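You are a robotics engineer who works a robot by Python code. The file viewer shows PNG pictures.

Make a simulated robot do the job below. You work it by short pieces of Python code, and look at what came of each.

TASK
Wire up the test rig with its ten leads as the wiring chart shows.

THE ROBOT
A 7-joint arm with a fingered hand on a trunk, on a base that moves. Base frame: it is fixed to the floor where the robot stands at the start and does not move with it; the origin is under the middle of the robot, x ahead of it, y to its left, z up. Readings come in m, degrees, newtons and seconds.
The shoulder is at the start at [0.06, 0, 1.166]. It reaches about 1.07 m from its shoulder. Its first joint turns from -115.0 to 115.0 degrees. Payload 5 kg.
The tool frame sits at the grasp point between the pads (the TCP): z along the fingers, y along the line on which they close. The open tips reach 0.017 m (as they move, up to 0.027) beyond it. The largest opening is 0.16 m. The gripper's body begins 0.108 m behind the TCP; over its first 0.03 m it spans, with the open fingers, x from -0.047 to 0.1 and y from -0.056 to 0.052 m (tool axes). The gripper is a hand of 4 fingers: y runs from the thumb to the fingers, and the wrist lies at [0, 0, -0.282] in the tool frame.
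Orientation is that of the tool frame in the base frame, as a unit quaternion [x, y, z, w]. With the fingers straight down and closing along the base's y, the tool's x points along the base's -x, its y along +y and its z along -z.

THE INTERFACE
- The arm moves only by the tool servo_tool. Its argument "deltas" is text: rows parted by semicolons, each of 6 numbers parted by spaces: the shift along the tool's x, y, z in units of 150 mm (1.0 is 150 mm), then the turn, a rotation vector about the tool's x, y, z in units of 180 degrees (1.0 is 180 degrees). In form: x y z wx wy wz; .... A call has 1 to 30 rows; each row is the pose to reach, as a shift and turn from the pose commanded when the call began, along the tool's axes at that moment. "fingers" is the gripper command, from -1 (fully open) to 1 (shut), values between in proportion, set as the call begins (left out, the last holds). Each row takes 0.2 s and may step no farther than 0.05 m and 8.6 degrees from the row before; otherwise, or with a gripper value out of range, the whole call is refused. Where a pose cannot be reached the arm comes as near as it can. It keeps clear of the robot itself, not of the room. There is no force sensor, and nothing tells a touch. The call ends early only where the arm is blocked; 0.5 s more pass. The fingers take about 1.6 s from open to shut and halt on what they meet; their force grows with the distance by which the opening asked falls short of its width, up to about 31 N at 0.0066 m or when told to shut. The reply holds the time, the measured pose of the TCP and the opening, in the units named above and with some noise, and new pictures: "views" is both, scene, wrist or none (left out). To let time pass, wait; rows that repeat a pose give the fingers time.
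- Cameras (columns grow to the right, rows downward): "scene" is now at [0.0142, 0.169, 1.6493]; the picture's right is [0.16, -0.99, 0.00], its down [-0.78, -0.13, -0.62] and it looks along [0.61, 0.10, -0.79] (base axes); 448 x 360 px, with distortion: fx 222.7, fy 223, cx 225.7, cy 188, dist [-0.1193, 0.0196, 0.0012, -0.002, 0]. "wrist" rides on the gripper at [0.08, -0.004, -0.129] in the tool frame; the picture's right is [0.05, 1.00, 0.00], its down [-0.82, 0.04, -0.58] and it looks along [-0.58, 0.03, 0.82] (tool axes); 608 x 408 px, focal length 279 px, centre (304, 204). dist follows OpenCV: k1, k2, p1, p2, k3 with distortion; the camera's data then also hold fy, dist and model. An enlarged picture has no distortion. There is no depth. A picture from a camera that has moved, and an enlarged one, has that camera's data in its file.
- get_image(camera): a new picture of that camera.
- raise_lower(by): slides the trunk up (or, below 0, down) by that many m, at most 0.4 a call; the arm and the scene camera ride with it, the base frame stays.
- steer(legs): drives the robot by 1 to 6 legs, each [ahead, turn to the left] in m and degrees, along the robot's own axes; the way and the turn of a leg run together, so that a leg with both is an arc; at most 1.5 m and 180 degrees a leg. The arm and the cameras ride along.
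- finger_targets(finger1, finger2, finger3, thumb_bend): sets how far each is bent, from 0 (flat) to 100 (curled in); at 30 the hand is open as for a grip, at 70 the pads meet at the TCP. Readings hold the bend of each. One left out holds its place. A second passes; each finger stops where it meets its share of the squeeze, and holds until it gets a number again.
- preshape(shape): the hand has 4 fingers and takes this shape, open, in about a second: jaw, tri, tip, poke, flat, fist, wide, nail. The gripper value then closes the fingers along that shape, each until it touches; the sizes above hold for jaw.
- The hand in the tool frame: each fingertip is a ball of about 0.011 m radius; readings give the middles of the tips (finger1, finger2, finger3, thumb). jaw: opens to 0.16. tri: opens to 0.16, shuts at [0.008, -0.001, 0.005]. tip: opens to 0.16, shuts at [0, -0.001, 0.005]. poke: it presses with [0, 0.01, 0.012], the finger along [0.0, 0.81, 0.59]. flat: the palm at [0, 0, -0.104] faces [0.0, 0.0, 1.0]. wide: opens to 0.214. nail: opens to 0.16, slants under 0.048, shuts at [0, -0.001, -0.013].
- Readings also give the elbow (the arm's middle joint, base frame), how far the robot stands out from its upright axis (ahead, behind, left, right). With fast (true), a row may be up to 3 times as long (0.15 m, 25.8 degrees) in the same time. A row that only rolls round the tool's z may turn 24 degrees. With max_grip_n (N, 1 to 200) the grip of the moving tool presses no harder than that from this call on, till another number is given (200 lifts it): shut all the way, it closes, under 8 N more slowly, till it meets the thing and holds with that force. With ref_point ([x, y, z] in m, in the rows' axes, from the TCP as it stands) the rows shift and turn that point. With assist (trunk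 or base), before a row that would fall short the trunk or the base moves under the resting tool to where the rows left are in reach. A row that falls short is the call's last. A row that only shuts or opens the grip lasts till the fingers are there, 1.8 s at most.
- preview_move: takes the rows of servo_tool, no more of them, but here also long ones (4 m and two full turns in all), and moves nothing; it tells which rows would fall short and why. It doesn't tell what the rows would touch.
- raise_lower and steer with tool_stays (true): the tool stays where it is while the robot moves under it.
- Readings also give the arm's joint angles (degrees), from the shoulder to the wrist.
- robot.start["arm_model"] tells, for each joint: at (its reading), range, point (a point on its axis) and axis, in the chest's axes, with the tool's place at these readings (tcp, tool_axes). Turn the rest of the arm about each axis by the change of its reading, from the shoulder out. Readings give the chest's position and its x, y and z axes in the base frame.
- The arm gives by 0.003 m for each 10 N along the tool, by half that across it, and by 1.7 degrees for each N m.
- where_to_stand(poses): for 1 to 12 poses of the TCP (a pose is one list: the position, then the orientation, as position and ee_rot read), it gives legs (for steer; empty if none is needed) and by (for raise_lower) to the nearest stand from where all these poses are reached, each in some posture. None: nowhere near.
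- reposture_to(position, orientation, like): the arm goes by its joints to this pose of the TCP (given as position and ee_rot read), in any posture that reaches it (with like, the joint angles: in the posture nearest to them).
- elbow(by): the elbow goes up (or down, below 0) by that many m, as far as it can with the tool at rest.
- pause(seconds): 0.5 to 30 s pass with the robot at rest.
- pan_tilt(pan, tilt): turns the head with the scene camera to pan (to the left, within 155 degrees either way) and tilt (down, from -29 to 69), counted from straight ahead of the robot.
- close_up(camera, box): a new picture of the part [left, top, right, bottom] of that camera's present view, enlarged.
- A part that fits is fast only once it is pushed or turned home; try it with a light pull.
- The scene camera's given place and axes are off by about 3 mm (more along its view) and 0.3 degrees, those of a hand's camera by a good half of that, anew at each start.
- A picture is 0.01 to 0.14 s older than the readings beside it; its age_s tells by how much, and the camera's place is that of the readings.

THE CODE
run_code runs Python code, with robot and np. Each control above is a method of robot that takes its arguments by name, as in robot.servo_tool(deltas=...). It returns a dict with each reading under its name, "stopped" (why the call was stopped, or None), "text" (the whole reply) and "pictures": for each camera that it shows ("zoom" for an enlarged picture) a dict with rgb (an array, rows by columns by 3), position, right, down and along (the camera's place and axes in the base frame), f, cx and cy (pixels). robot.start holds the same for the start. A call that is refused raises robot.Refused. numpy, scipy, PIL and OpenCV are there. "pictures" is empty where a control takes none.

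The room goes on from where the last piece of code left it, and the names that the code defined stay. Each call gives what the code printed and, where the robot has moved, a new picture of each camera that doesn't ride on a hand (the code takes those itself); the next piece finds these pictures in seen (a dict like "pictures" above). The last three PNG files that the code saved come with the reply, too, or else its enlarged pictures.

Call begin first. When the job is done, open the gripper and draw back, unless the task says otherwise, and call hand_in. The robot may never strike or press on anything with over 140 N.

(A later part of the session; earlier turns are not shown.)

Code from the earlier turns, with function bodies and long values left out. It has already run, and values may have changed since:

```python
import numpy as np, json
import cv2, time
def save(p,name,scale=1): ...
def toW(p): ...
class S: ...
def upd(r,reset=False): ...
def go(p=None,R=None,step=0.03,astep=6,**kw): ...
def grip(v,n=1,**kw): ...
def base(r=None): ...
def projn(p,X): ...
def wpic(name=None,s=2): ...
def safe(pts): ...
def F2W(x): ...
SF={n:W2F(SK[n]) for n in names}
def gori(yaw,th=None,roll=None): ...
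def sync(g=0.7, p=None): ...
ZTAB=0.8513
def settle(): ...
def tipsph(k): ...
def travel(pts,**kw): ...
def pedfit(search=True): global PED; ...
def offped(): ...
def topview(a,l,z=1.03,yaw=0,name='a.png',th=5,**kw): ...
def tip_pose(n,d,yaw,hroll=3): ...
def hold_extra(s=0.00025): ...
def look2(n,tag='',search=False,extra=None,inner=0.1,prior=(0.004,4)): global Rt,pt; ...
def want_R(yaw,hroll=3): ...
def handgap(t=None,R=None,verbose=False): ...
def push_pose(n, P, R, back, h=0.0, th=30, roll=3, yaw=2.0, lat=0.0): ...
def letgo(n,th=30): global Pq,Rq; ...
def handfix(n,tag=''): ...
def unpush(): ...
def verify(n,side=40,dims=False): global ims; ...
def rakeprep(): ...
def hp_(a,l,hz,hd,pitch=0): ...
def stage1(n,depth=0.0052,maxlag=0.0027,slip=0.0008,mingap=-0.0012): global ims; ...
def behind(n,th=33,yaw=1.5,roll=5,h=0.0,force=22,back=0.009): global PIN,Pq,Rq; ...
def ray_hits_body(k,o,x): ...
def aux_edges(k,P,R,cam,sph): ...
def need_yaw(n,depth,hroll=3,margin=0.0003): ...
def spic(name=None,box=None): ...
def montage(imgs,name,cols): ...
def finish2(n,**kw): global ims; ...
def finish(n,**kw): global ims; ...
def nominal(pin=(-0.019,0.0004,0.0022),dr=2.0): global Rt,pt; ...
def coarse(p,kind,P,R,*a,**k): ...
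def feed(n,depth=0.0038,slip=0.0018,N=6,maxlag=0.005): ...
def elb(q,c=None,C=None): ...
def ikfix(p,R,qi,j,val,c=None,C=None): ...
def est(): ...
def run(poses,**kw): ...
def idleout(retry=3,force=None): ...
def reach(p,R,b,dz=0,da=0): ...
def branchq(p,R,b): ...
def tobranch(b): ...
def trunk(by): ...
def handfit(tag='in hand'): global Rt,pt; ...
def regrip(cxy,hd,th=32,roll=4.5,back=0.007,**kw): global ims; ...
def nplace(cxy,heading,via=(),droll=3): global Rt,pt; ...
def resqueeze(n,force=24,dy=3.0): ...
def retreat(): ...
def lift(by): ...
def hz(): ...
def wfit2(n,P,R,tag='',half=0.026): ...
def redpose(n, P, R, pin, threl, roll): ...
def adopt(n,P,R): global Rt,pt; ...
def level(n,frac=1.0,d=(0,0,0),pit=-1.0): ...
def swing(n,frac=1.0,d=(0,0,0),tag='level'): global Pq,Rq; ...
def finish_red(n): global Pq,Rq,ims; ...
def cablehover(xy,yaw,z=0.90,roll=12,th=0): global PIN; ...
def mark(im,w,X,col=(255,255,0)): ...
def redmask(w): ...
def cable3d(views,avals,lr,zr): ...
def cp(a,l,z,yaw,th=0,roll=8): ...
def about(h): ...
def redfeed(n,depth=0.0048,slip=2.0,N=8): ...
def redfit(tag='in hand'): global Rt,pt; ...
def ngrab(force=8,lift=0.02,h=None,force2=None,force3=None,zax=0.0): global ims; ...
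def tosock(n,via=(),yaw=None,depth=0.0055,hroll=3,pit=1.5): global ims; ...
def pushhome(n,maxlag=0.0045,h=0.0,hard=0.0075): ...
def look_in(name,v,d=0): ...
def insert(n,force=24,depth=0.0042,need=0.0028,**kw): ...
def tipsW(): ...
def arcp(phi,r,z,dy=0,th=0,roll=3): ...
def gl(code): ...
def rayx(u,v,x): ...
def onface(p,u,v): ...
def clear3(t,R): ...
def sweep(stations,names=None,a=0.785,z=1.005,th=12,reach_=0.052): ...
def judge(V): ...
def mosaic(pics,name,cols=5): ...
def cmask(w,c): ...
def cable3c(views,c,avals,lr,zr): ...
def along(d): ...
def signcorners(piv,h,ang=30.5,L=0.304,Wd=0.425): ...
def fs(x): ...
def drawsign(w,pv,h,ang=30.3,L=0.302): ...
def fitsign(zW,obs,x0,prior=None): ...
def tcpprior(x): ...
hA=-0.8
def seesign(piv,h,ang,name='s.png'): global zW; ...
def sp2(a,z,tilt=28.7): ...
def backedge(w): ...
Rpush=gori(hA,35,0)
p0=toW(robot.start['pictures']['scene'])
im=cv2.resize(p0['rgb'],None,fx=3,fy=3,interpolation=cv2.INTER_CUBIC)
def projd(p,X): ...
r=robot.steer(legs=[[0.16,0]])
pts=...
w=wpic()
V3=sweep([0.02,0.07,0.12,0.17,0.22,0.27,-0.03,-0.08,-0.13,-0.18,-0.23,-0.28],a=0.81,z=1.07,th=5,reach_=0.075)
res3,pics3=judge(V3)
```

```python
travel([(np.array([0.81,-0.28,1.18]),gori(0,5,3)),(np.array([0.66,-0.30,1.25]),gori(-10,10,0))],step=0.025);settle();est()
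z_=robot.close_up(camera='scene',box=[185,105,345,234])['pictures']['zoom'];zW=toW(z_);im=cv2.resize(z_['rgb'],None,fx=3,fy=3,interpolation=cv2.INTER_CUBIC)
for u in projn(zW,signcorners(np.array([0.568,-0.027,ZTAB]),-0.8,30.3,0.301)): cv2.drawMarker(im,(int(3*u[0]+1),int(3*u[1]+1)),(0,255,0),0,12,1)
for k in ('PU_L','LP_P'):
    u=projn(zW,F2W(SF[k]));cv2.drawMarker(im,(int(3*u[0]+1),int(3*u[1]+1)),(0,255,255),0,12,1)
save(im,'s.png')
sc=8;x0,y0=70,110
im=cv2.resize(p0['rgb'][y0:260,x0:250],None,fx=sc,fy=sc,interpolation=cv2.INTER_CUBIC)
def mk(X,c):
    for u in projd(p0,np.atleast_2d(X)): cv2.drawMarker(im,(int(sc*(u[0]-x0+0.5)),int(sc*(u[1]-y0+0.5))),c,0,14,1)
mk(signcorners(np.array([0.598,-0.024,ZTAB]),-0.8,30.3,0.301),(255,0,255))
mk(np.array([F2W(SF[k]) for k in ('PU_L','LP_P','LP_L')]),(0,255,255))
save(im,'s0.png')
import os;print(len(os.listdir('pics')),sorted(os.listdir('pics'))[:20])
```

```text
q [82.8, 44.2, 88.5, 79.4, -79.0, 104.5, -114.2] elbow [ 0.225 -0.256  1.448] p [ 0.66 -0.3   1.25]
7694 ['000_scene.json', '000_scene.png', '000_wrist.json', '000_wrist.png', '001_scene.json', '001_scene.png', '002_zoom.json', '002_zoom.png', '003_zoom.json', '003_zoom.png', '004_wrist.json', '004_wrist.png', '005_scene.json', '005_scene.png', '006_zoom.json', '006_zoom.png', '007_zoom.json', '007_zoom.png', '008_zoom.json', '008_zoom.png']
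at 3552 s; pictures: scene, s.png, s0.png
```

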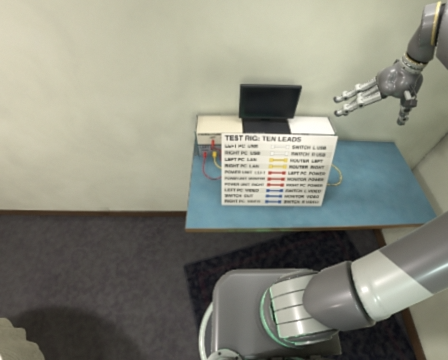

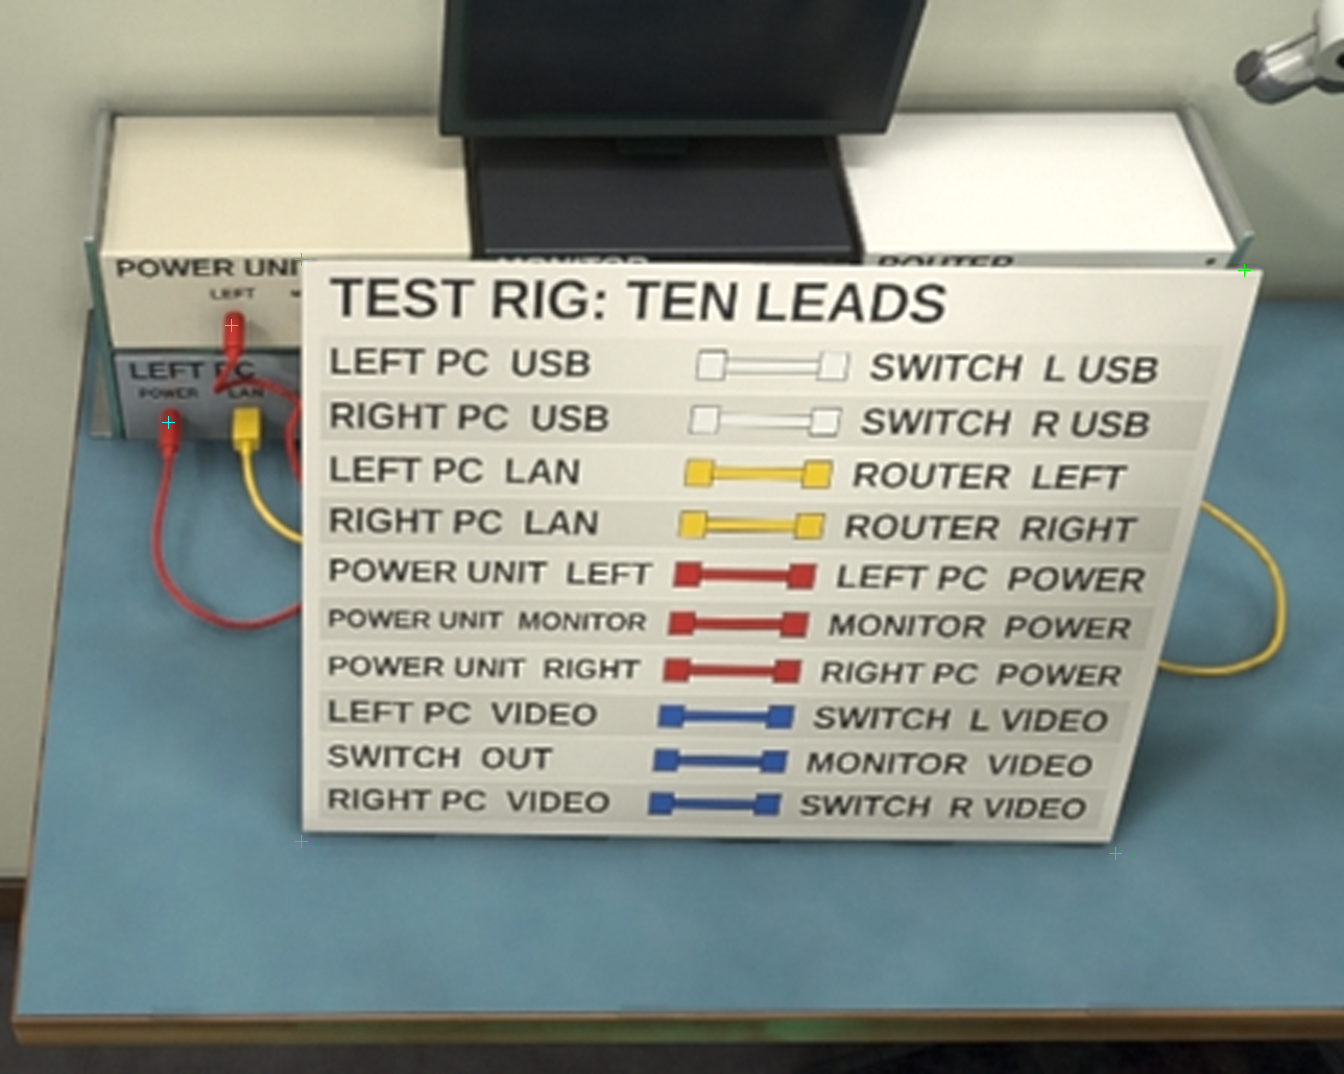

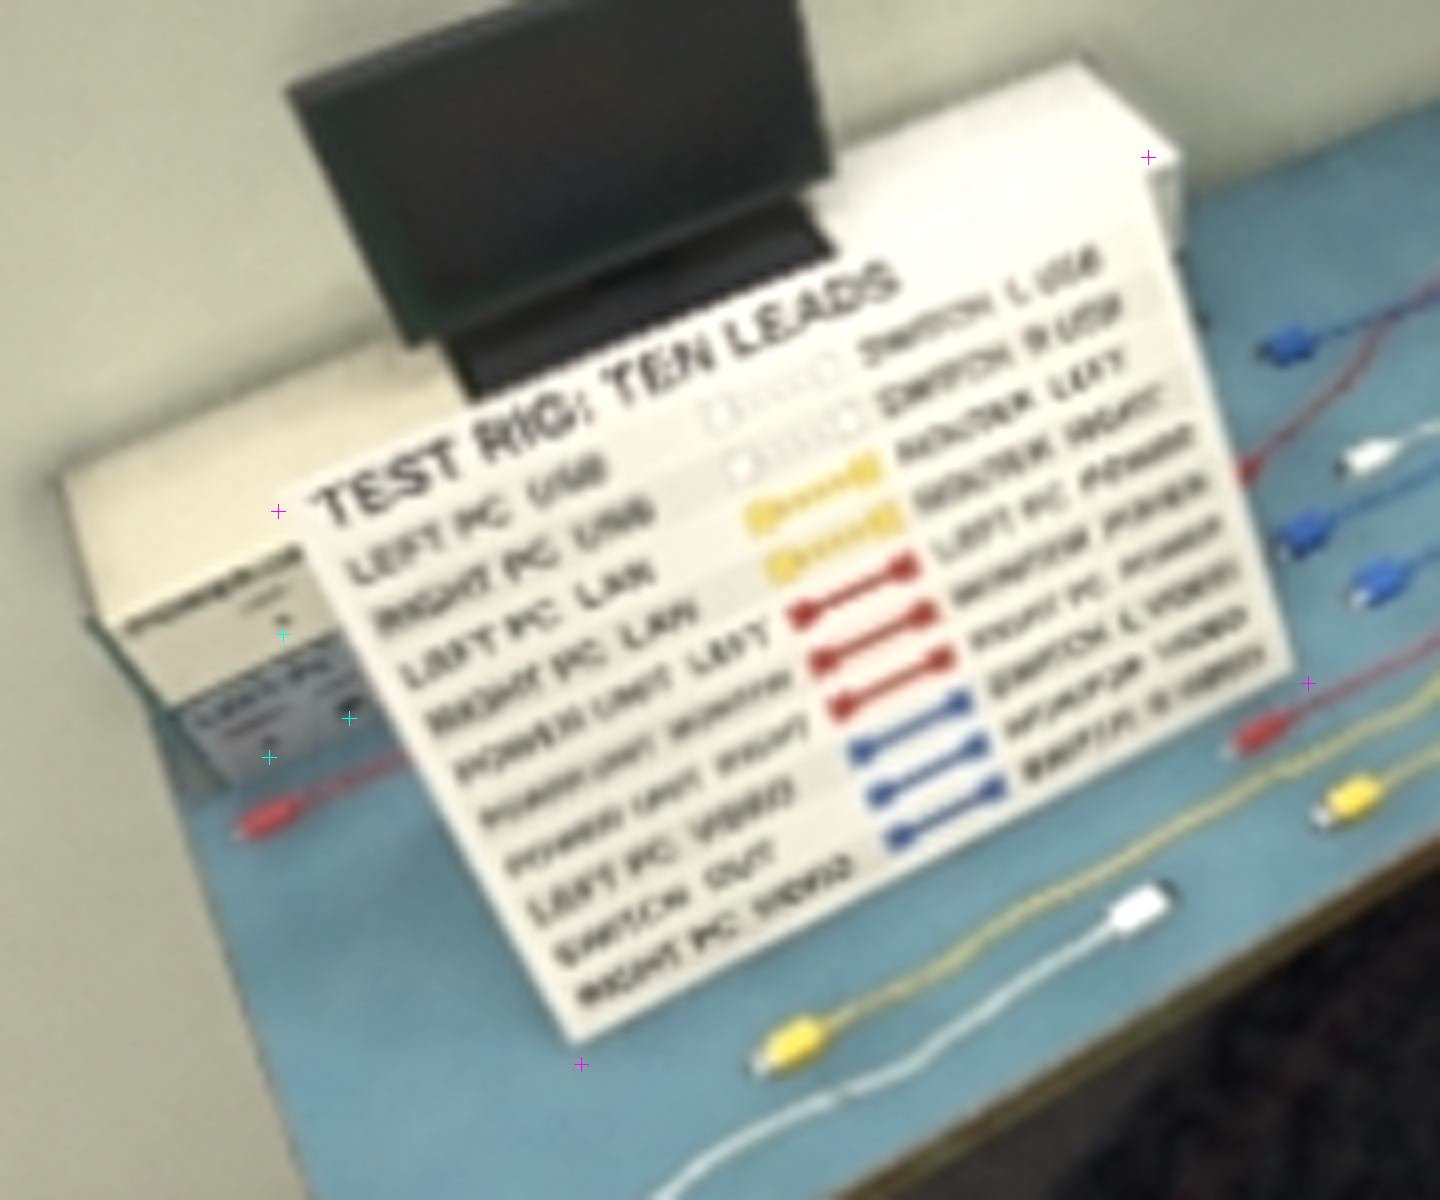

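```python
travel([(np.array([0.62,-0.03,1.40]),gori(0,15,0))],step=0.03)
r=robot.steer(legs=[[-0.13,0]]);upd(r,True);print(r['stopped'],base())
lift(-0.26);est()
pts=[(np.array([0.49,-0.026,1.03]),gori(0,33,0)),(np.array([0.51,-0.026,0.93]),Rpush),(np.array([0.545,-0.026,0.882]),Rpush),(np.array([0.585,-0.026,0.878]),Rpush)]
print(safe(pts))
travel(pts[:3],step=0.015);settle();sync(0.8);est();print((tipsW()*1e3).round(1))
w=wpic();save(drawsign(w,np.array([0.568,-0.027,ZTAB]),hA,27.8),'w.png')
```

```text
None (array([-0.03562993,  0.00724623,  0.        ]), 0.29999999999999716)
trunk [-0.521, 0.469] None [ 0.492 -0.03   1.146]
q [85.5, 27.6, 113.3, 83.1, -69.3, 113.2, -105.9] elbow [ 0.073 -0.151  1.263] p [ 0.492 -0.03   1.146]
True
q [87.3, 44.6, 105.6, 128.9, -90.8, 57.4, -48.1] elbow [ 0.076 -0.252  1.197] p [ 0.544 -0.025  0.882]
[[ 513.2  100.5  876.7]
 [ 548.4   65.4  876.6]
 [ 562.7   97.   909.2]
 [ 544.4 -118.6  877.9]]
at 3566 s; pictures: scene, w.png
```

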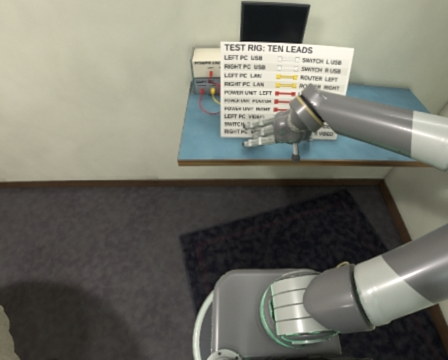

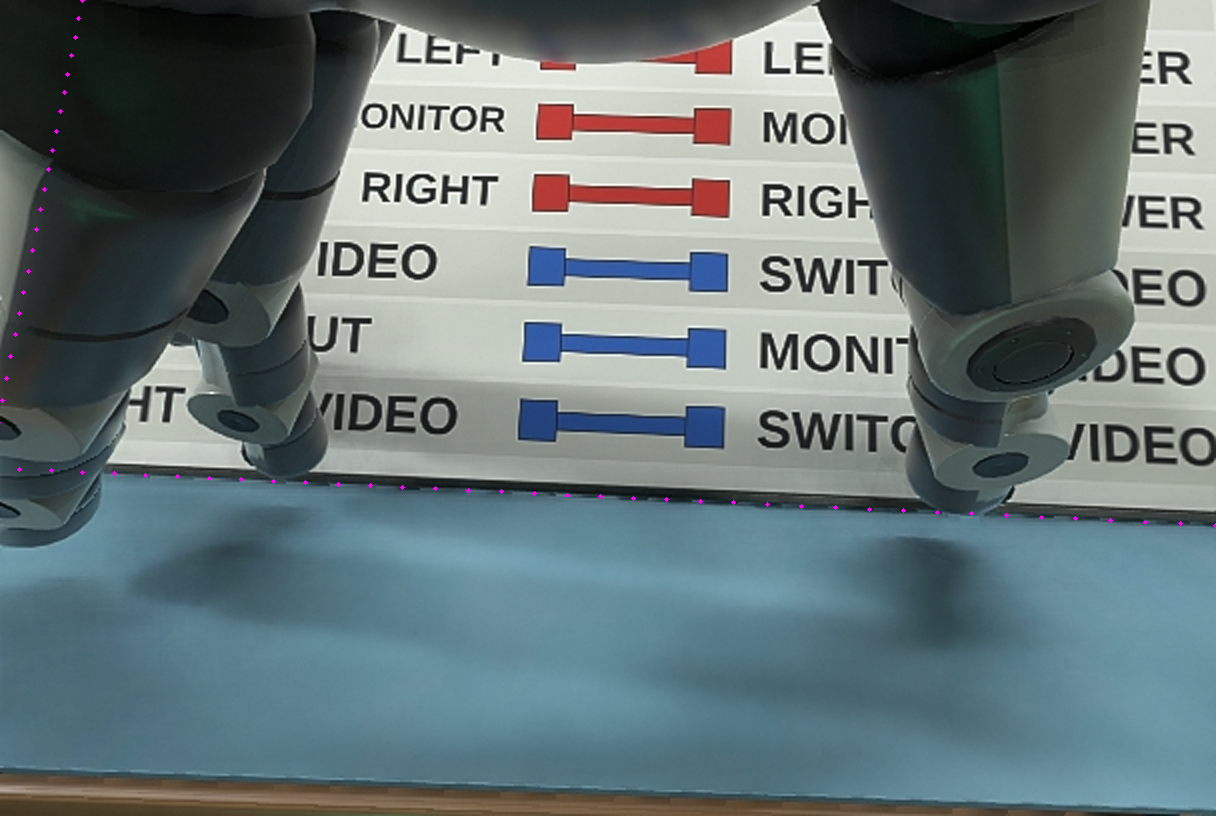

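```python
go(np.array([0.563,-0.025,0.878]),Rpush,step=0.004)
for a_ in (0.572,0.580):
    go(np.array([a_,-0.025,0.878]),Rpush,step=0.002);settle()
    lag=S.mp-S.p;print(a_,(lag*1e3).round(1),(tipsW()[[1,3]]*1e3).round(1))
    if lag[0]<-0.006: break
go(S.p+[-0.02,0,0.004],step=0.005);go(S.p+[-0.05,0,0.05],step=0.01);settle();sync(0.8);est()
w=wpic();save(drawsign(w,np.array([0.581,-0.027,ZTAB]),hA,27.8),'w0.png')
travel([(np.array([0.49,-0.03,1.05]),gori(0,30,0)),(np.array([0.49,-0.03,1.2]),gori(0,15,0))],step=0.025)
lift(0.26)
r=robot.steer(legs=[[0.125,0]]);upd(r,True);print(r['stopped'],base());est()
travel([(np.array([0.72,-0.03,1.26]),gori(0,8,3)),(np.array([0.82,-0.03,1.17]),gori(0,3,3))],step=0.025);settle();sync(0.8);est()
w=wpic();save(w['rgb'],'w.png')
```

```text
0.572 [ 1.4  0.  -0.5] [[ 577.4   65.4  872.8]
 [ 574.8 -118.6  873.6]]
0.58 [0.4 1.6 0. ] [[ 583.9   67.4  873.3]
 [ 581.8 -117.   874.1]]
q [95.6, 45.7, 118.0, 128.7, -84.7, 64.8, -55.8] elbow [ 0.032 -0.257  1.195] p [ 0.51  -0.025  0.932]
trunk [-0.781, 0.209] None [ 0.491 -0.03   1.457]
None (array([0.09332386, 0.00608909, 0.        ]), 0.0)
q [81.9, 21.5, 106.7, 71.5, -69.0, 122.2, -117.0] elbow [ 0.206 -0.114  1.536] p [ 0.618 -0.029  1.46 ]
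q [36.5, 51.6, 69.2, 61.8, -79.6, 107.7, -105.0] elbow [ 0.424 -0.146  1.4  ] p [ 0.82  -0.03   1.171]
at 3588 s; pictures: scene, w0.png, w.png
```

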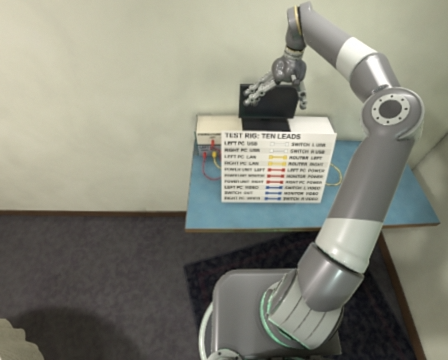

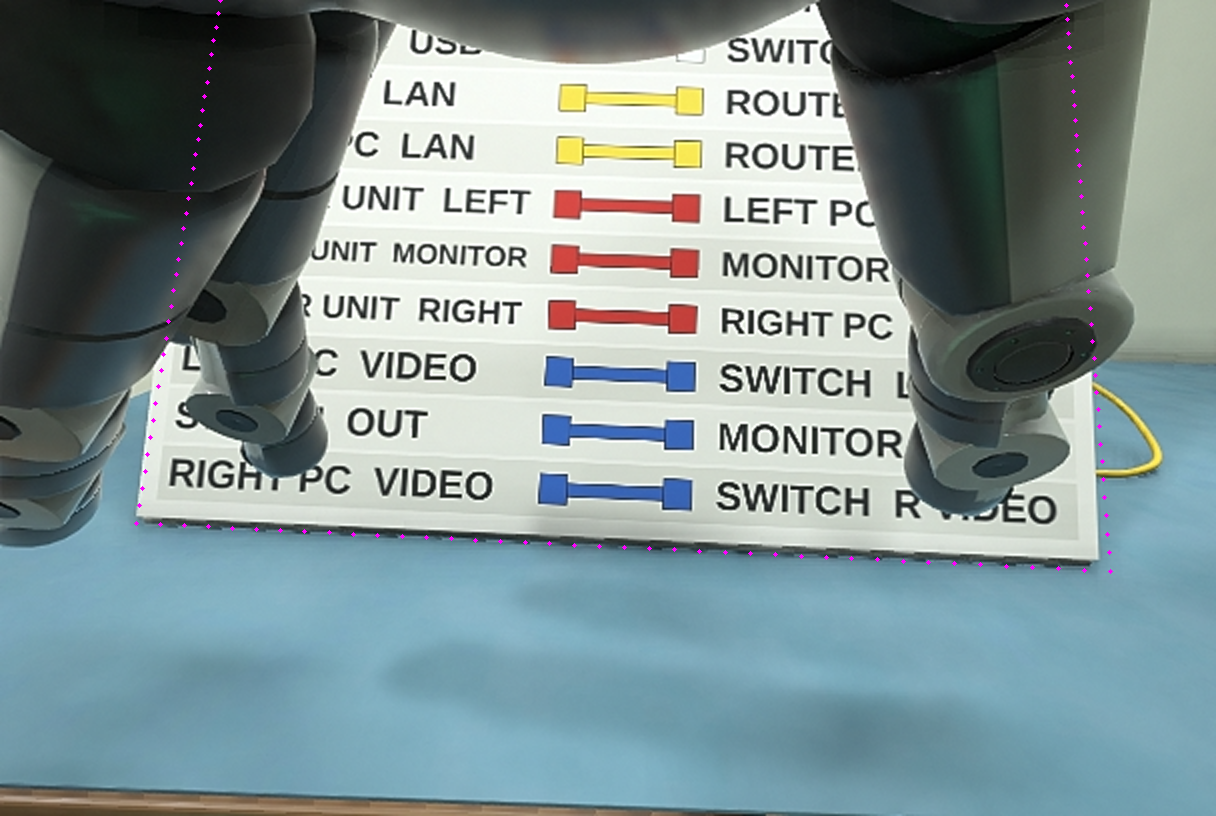

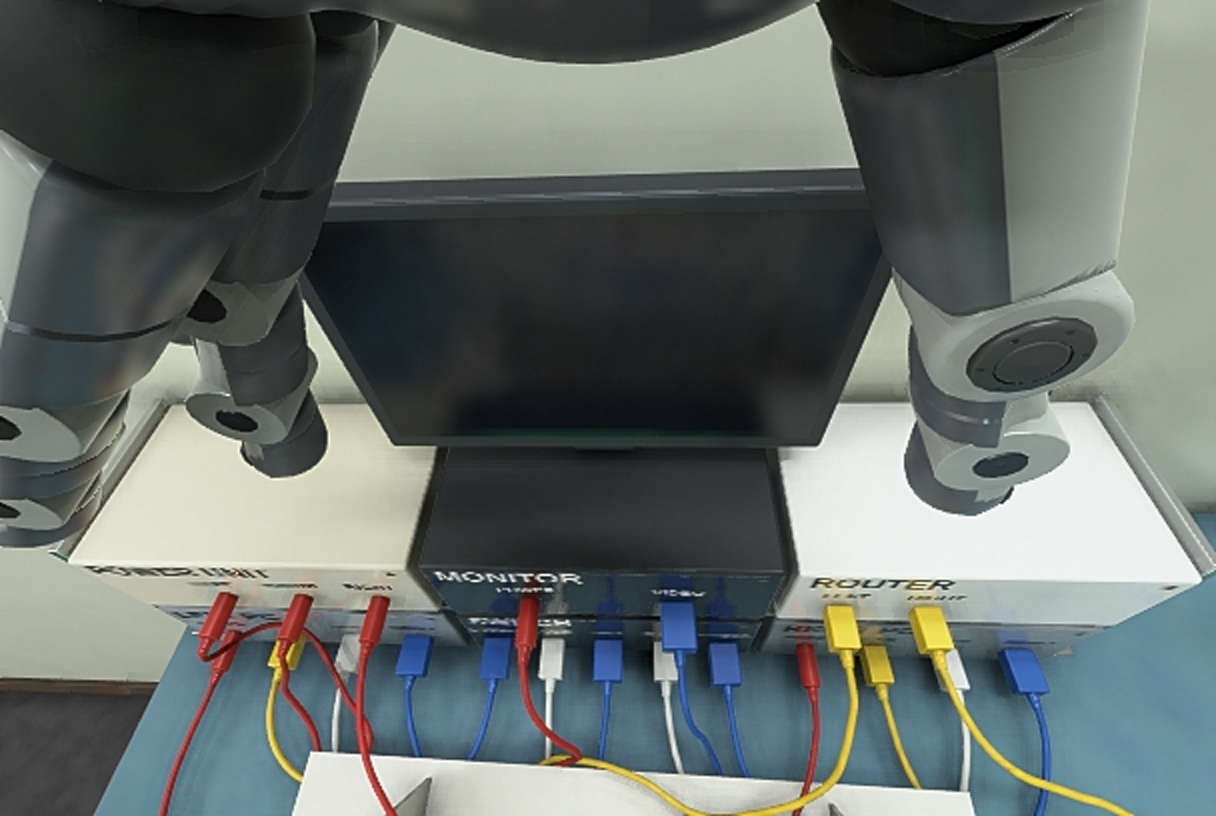

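```python
upd(robot.pause(seconds=15))
travel([(np.array([0.812,-0.03,1.07]),gori(0,5,3))],step=0.015)
V4=sweep([0.27,0.22,0.17,0.12,0.07,0.02,-0.03,-0.08,-0.13,-0.18,-0.23,-0.28],a=0.812,z=1.07,th=5,reach_=0.075)
res4,pics4=judge(V4);mosaic(pics4,'m.png');est()
print({k:round((res4[k][0]-res3[k][0])*1e3,1) for k in res4})
```

```text
PU_L   3 shoulder [ 0.4  0.  -0.2] [-0.1  0.2 -0. ] 312/338
PU_M   3 shoulder [ 0.4  0.1 -0.1] [-0.5 -0.1 -0. ] 332/349
PU_R   3 shoulder [0.3 0.  0. ] [0.6 0.3 0. ] 336/347
LP_P   2 shoulder [ 0.  -0.1 -0.2] [-0.  -0.5  0. ] 222/236
LP_L   3 shoulder [-0.4 -0.1 -0.1] [-0.   0.5 -1.3] 309/341
LP_U   3 shoulder [-0.6  0.   0.5] [-0.2 -1.1 -1.3] 276/328
LP_V   3 shoulder [-0.6 -0.  -0. ] [ 0.6  0.5 -0.5] 324/396
SW_LV  3 shoulder [-0.7  0.3  0.1] [-0.2 -0.8 -0.2] 343/418
SW_LU  3 shoulder [-0.3  0.1  0.3] [-0.  -0.8 -1.9] 268/334
M_P    3 shoulder [ 0.3 -0.   0.3] [ 0.  -0.3 -0. ] 325/347
SW_O   3 shoulder [-0.3  0.2  0.1] [-0.2 -0.3 -0.1] 362/417
M_V    3 shoulder [-0.3  0.2  0.3] [ 0.5 -0.4 -0. ] 383/434
SW_RU  3 shoulder [-0.3  0.3  0.6] [ 0.4 -0.8 -0. ] 288/351
SW_RV  3 shoulder [-0.8 -0.2  0.3] [ 2.3 -0.2  1.4] 312/418
R_L    3 shoulder [-0.4  0.2 -0.1] [-0.9 -1.3  0.1] 345/386
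RP_P   3 shoulder [0.1 0.  0.5] [-0.2 -0.3 -0. ] 283/317
RP_L   3 shoulder [-0.3  0.2  0.2] [0.3 0.2 0.5] 306/353
RP_U   3 shoulder [-0.4  0.2  0.9] [ 0.1 -0.1  2.2] 306/367
R_R    3 shoulder [-0.2  0.2  0.4] [-0.   0.7 -0.5] 329/381
RP_V   2 shoulder [-0.6  0.2  0.4] [-0.1  2.2 -0.4] 226/283
q [51.5, 61.9, 65.0, 55.1, -81.0, 100.4, -124.6] elbow [ 0.397 -0.243  1.337] p [ 0.812 -0.28   1.07 ]
{'PU_L': np.float64(0.0), 'PU_M': np.float64(0.1), 'PU_R': np.float64(-0.0), 'LP_P': np.float64(-0.1), 'LP_L': np.float64(0.0), 'LP_U': np.float64(-0.0), 'LP_V': np.float64(-0.0), 'SW_LV': np.float64(0.1), 'SW_LU': np.float64(-0.1), 'M_P': np.float64(0.0), 'SW_O': np.float64(-0.0), 'M_V': np.float64(-0.0), 'SW_RU': np.float64(-0.0), 'SW_RV': np.float64(-0.1), 'R_L': np.float64(-0.0), 'RP_P': np.float64(-0.0), 'RP_L': np.float64(-0.0), 'RP_U': np.float64(0.0), 'R_R': np.float64(-0.0), 'RP_V': np.float64(-0.2)}
at 3625 s; pictures: scene, m.png
```

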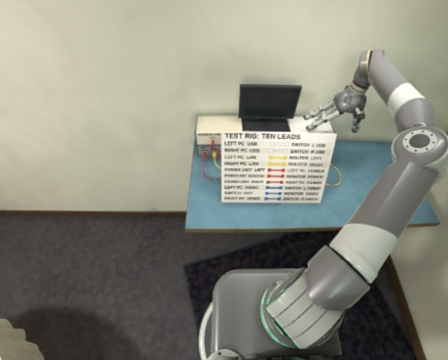

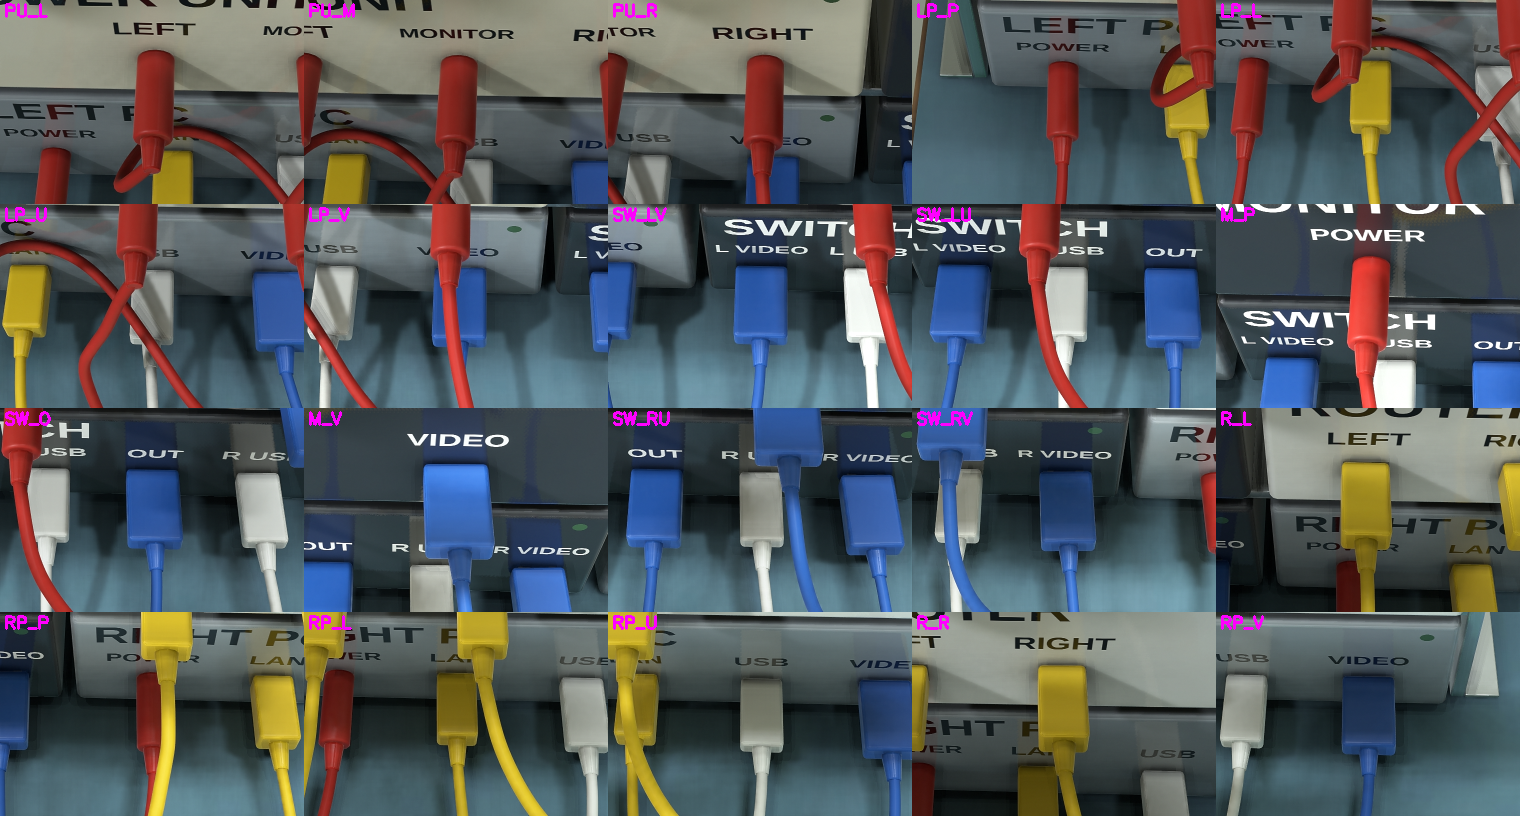

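```python
travel([(np.array([0.812,-0.28,1.19]),gori(0,5,3)),(np.array([0.66,-0.28,1.27]),gori(-5,10,0)),(np.array([0.56,-0.22,1.30]),gori(-10,10,0))],step=0.025)
upd(robot.preshape(shape='jaw'));grip(-1.0,2,max_grip_n=200)
r=robot.steer(legs=[[-0.095,0]]);upd(r,True);print(r['stopped'],base());est();print(S.last['gripper_width'])
r=robot.pan_tilt(pan=-10,tilt=54);upd(r)
pn=toW(r['pictures']['scene'])
# slipper: start picture against now, on the floor plane
def floorpt(p,u,v,z=0.03):
    K=np.array([[p['f'],0,p['cx']],[0,p.get('fy',p['f']),p['cy']],[0,0,1.]])
    x,y=cv2.undistortPoints(np.array([[[u,v]]],float),K,np.array(p.get('dist',[0]*5),float))[0,0]
    d=p['along']+x*p['right']+y*p['down'];return p['position']+d*(z-p['position'][2])/d[2]
Xs=np.array([floorpt(p0,866/3,778/3),floorpt(p0,838/3,862/3)]);print(Xs.round(3))
im=cv2.resize(pn['rgb'],None,fx=3,fy=3,interpolation=cv2.INTER_CUBIC)
for u in projd(pn,Xs): cv2.drawMarker(im,(int(3*u[0]+1),int(3*u[1]+1)),(255,0,255),0,10,1)
for u in projd(pn,signcorners(np.array([0.600,-0.021,ZTAB+0.003]),-0.8,30.3,0.301)): cv2.drawMarker(im,(int(3*u[0]+1),int(3*u[1]+1)),(255,0,255),0,10,1)
save(im,'s.png')
```

```text
None (array([0.00155917, 0.01208259, 0.        ]), 0.3999999999999986)
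q [110.1, 29.1, 106.4, 94.5, -60.5, 101.7, -115.1] elbow [ 0.035 -0.173  1.513] p [ 0.469 -0.222  1.303]
0.1596
[[ 0.353 -0.605  0.03 ]
 [ 0.238 -0.412  0.03 ]]
at 3633 s; pictures: scene, s.png
```

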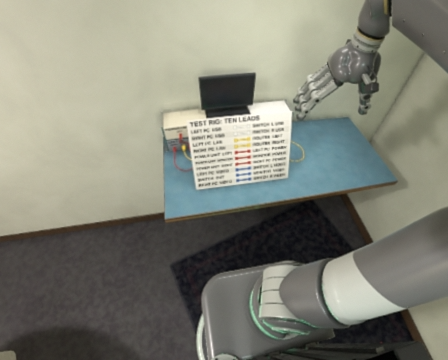

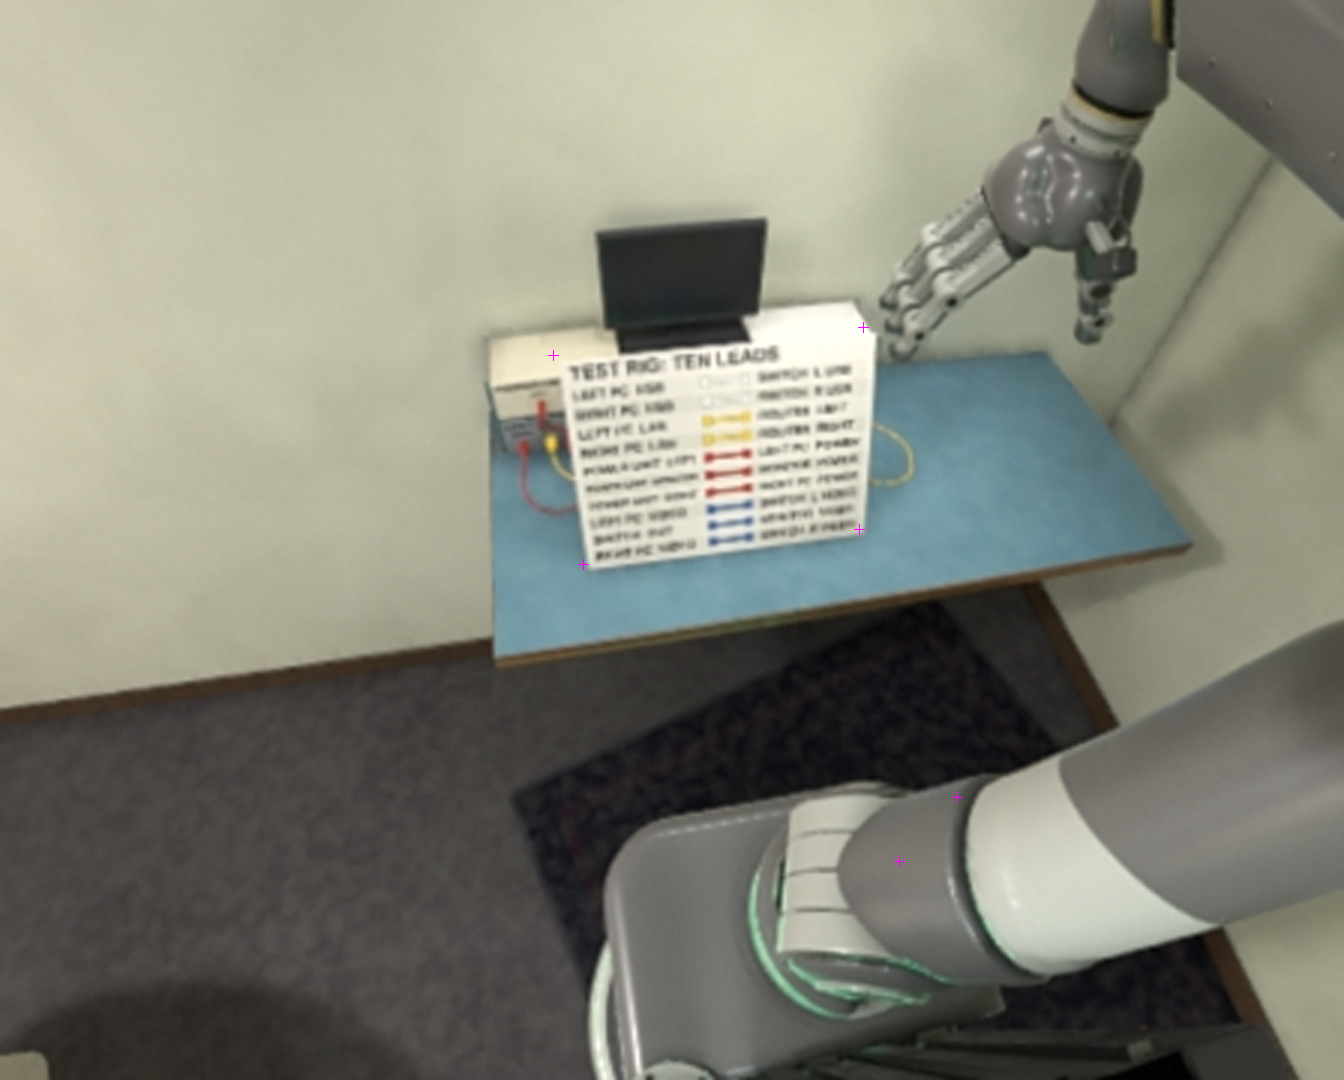

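```python
travel([(np.array([0.44,-0.22,1.32]),gori(-100,-10,0))],step=0.03);settle();est()
w=wpic();im=w['rgb'].copy()
for u in projn(w,Xs): cv2.drawMarker(im,(int(u[0]),int(u[1])),(255,0,255),0,14,2)
save(im,'w.png');print(S.last['gripper_width'],S.last['stopped'])
```

```text
q [104.1, 21.1, 88.5, 84.7, -51.0, 117.8, -46.2] elbow [ 0.068 -0.136  1.529] p [ 0.44 -0.22  1.32]
0.1596 None
at 3638 s; pictures: scene, w.png
```

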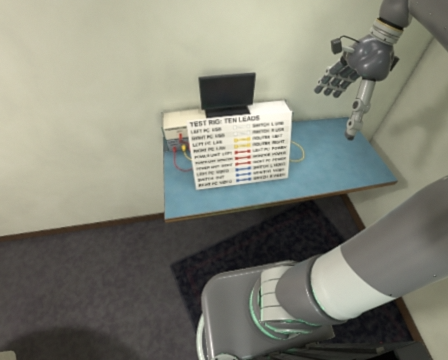

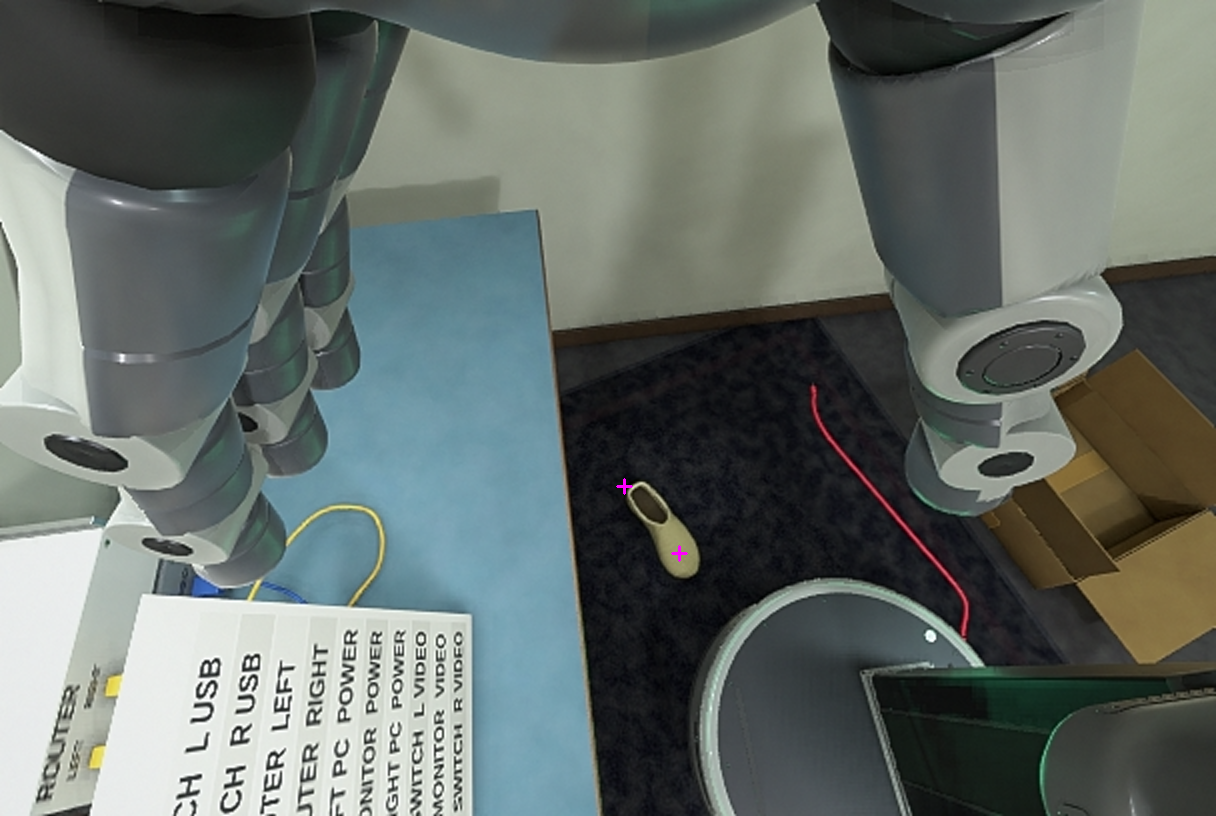

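Request:
hand_in()

```text
Handed in.
```

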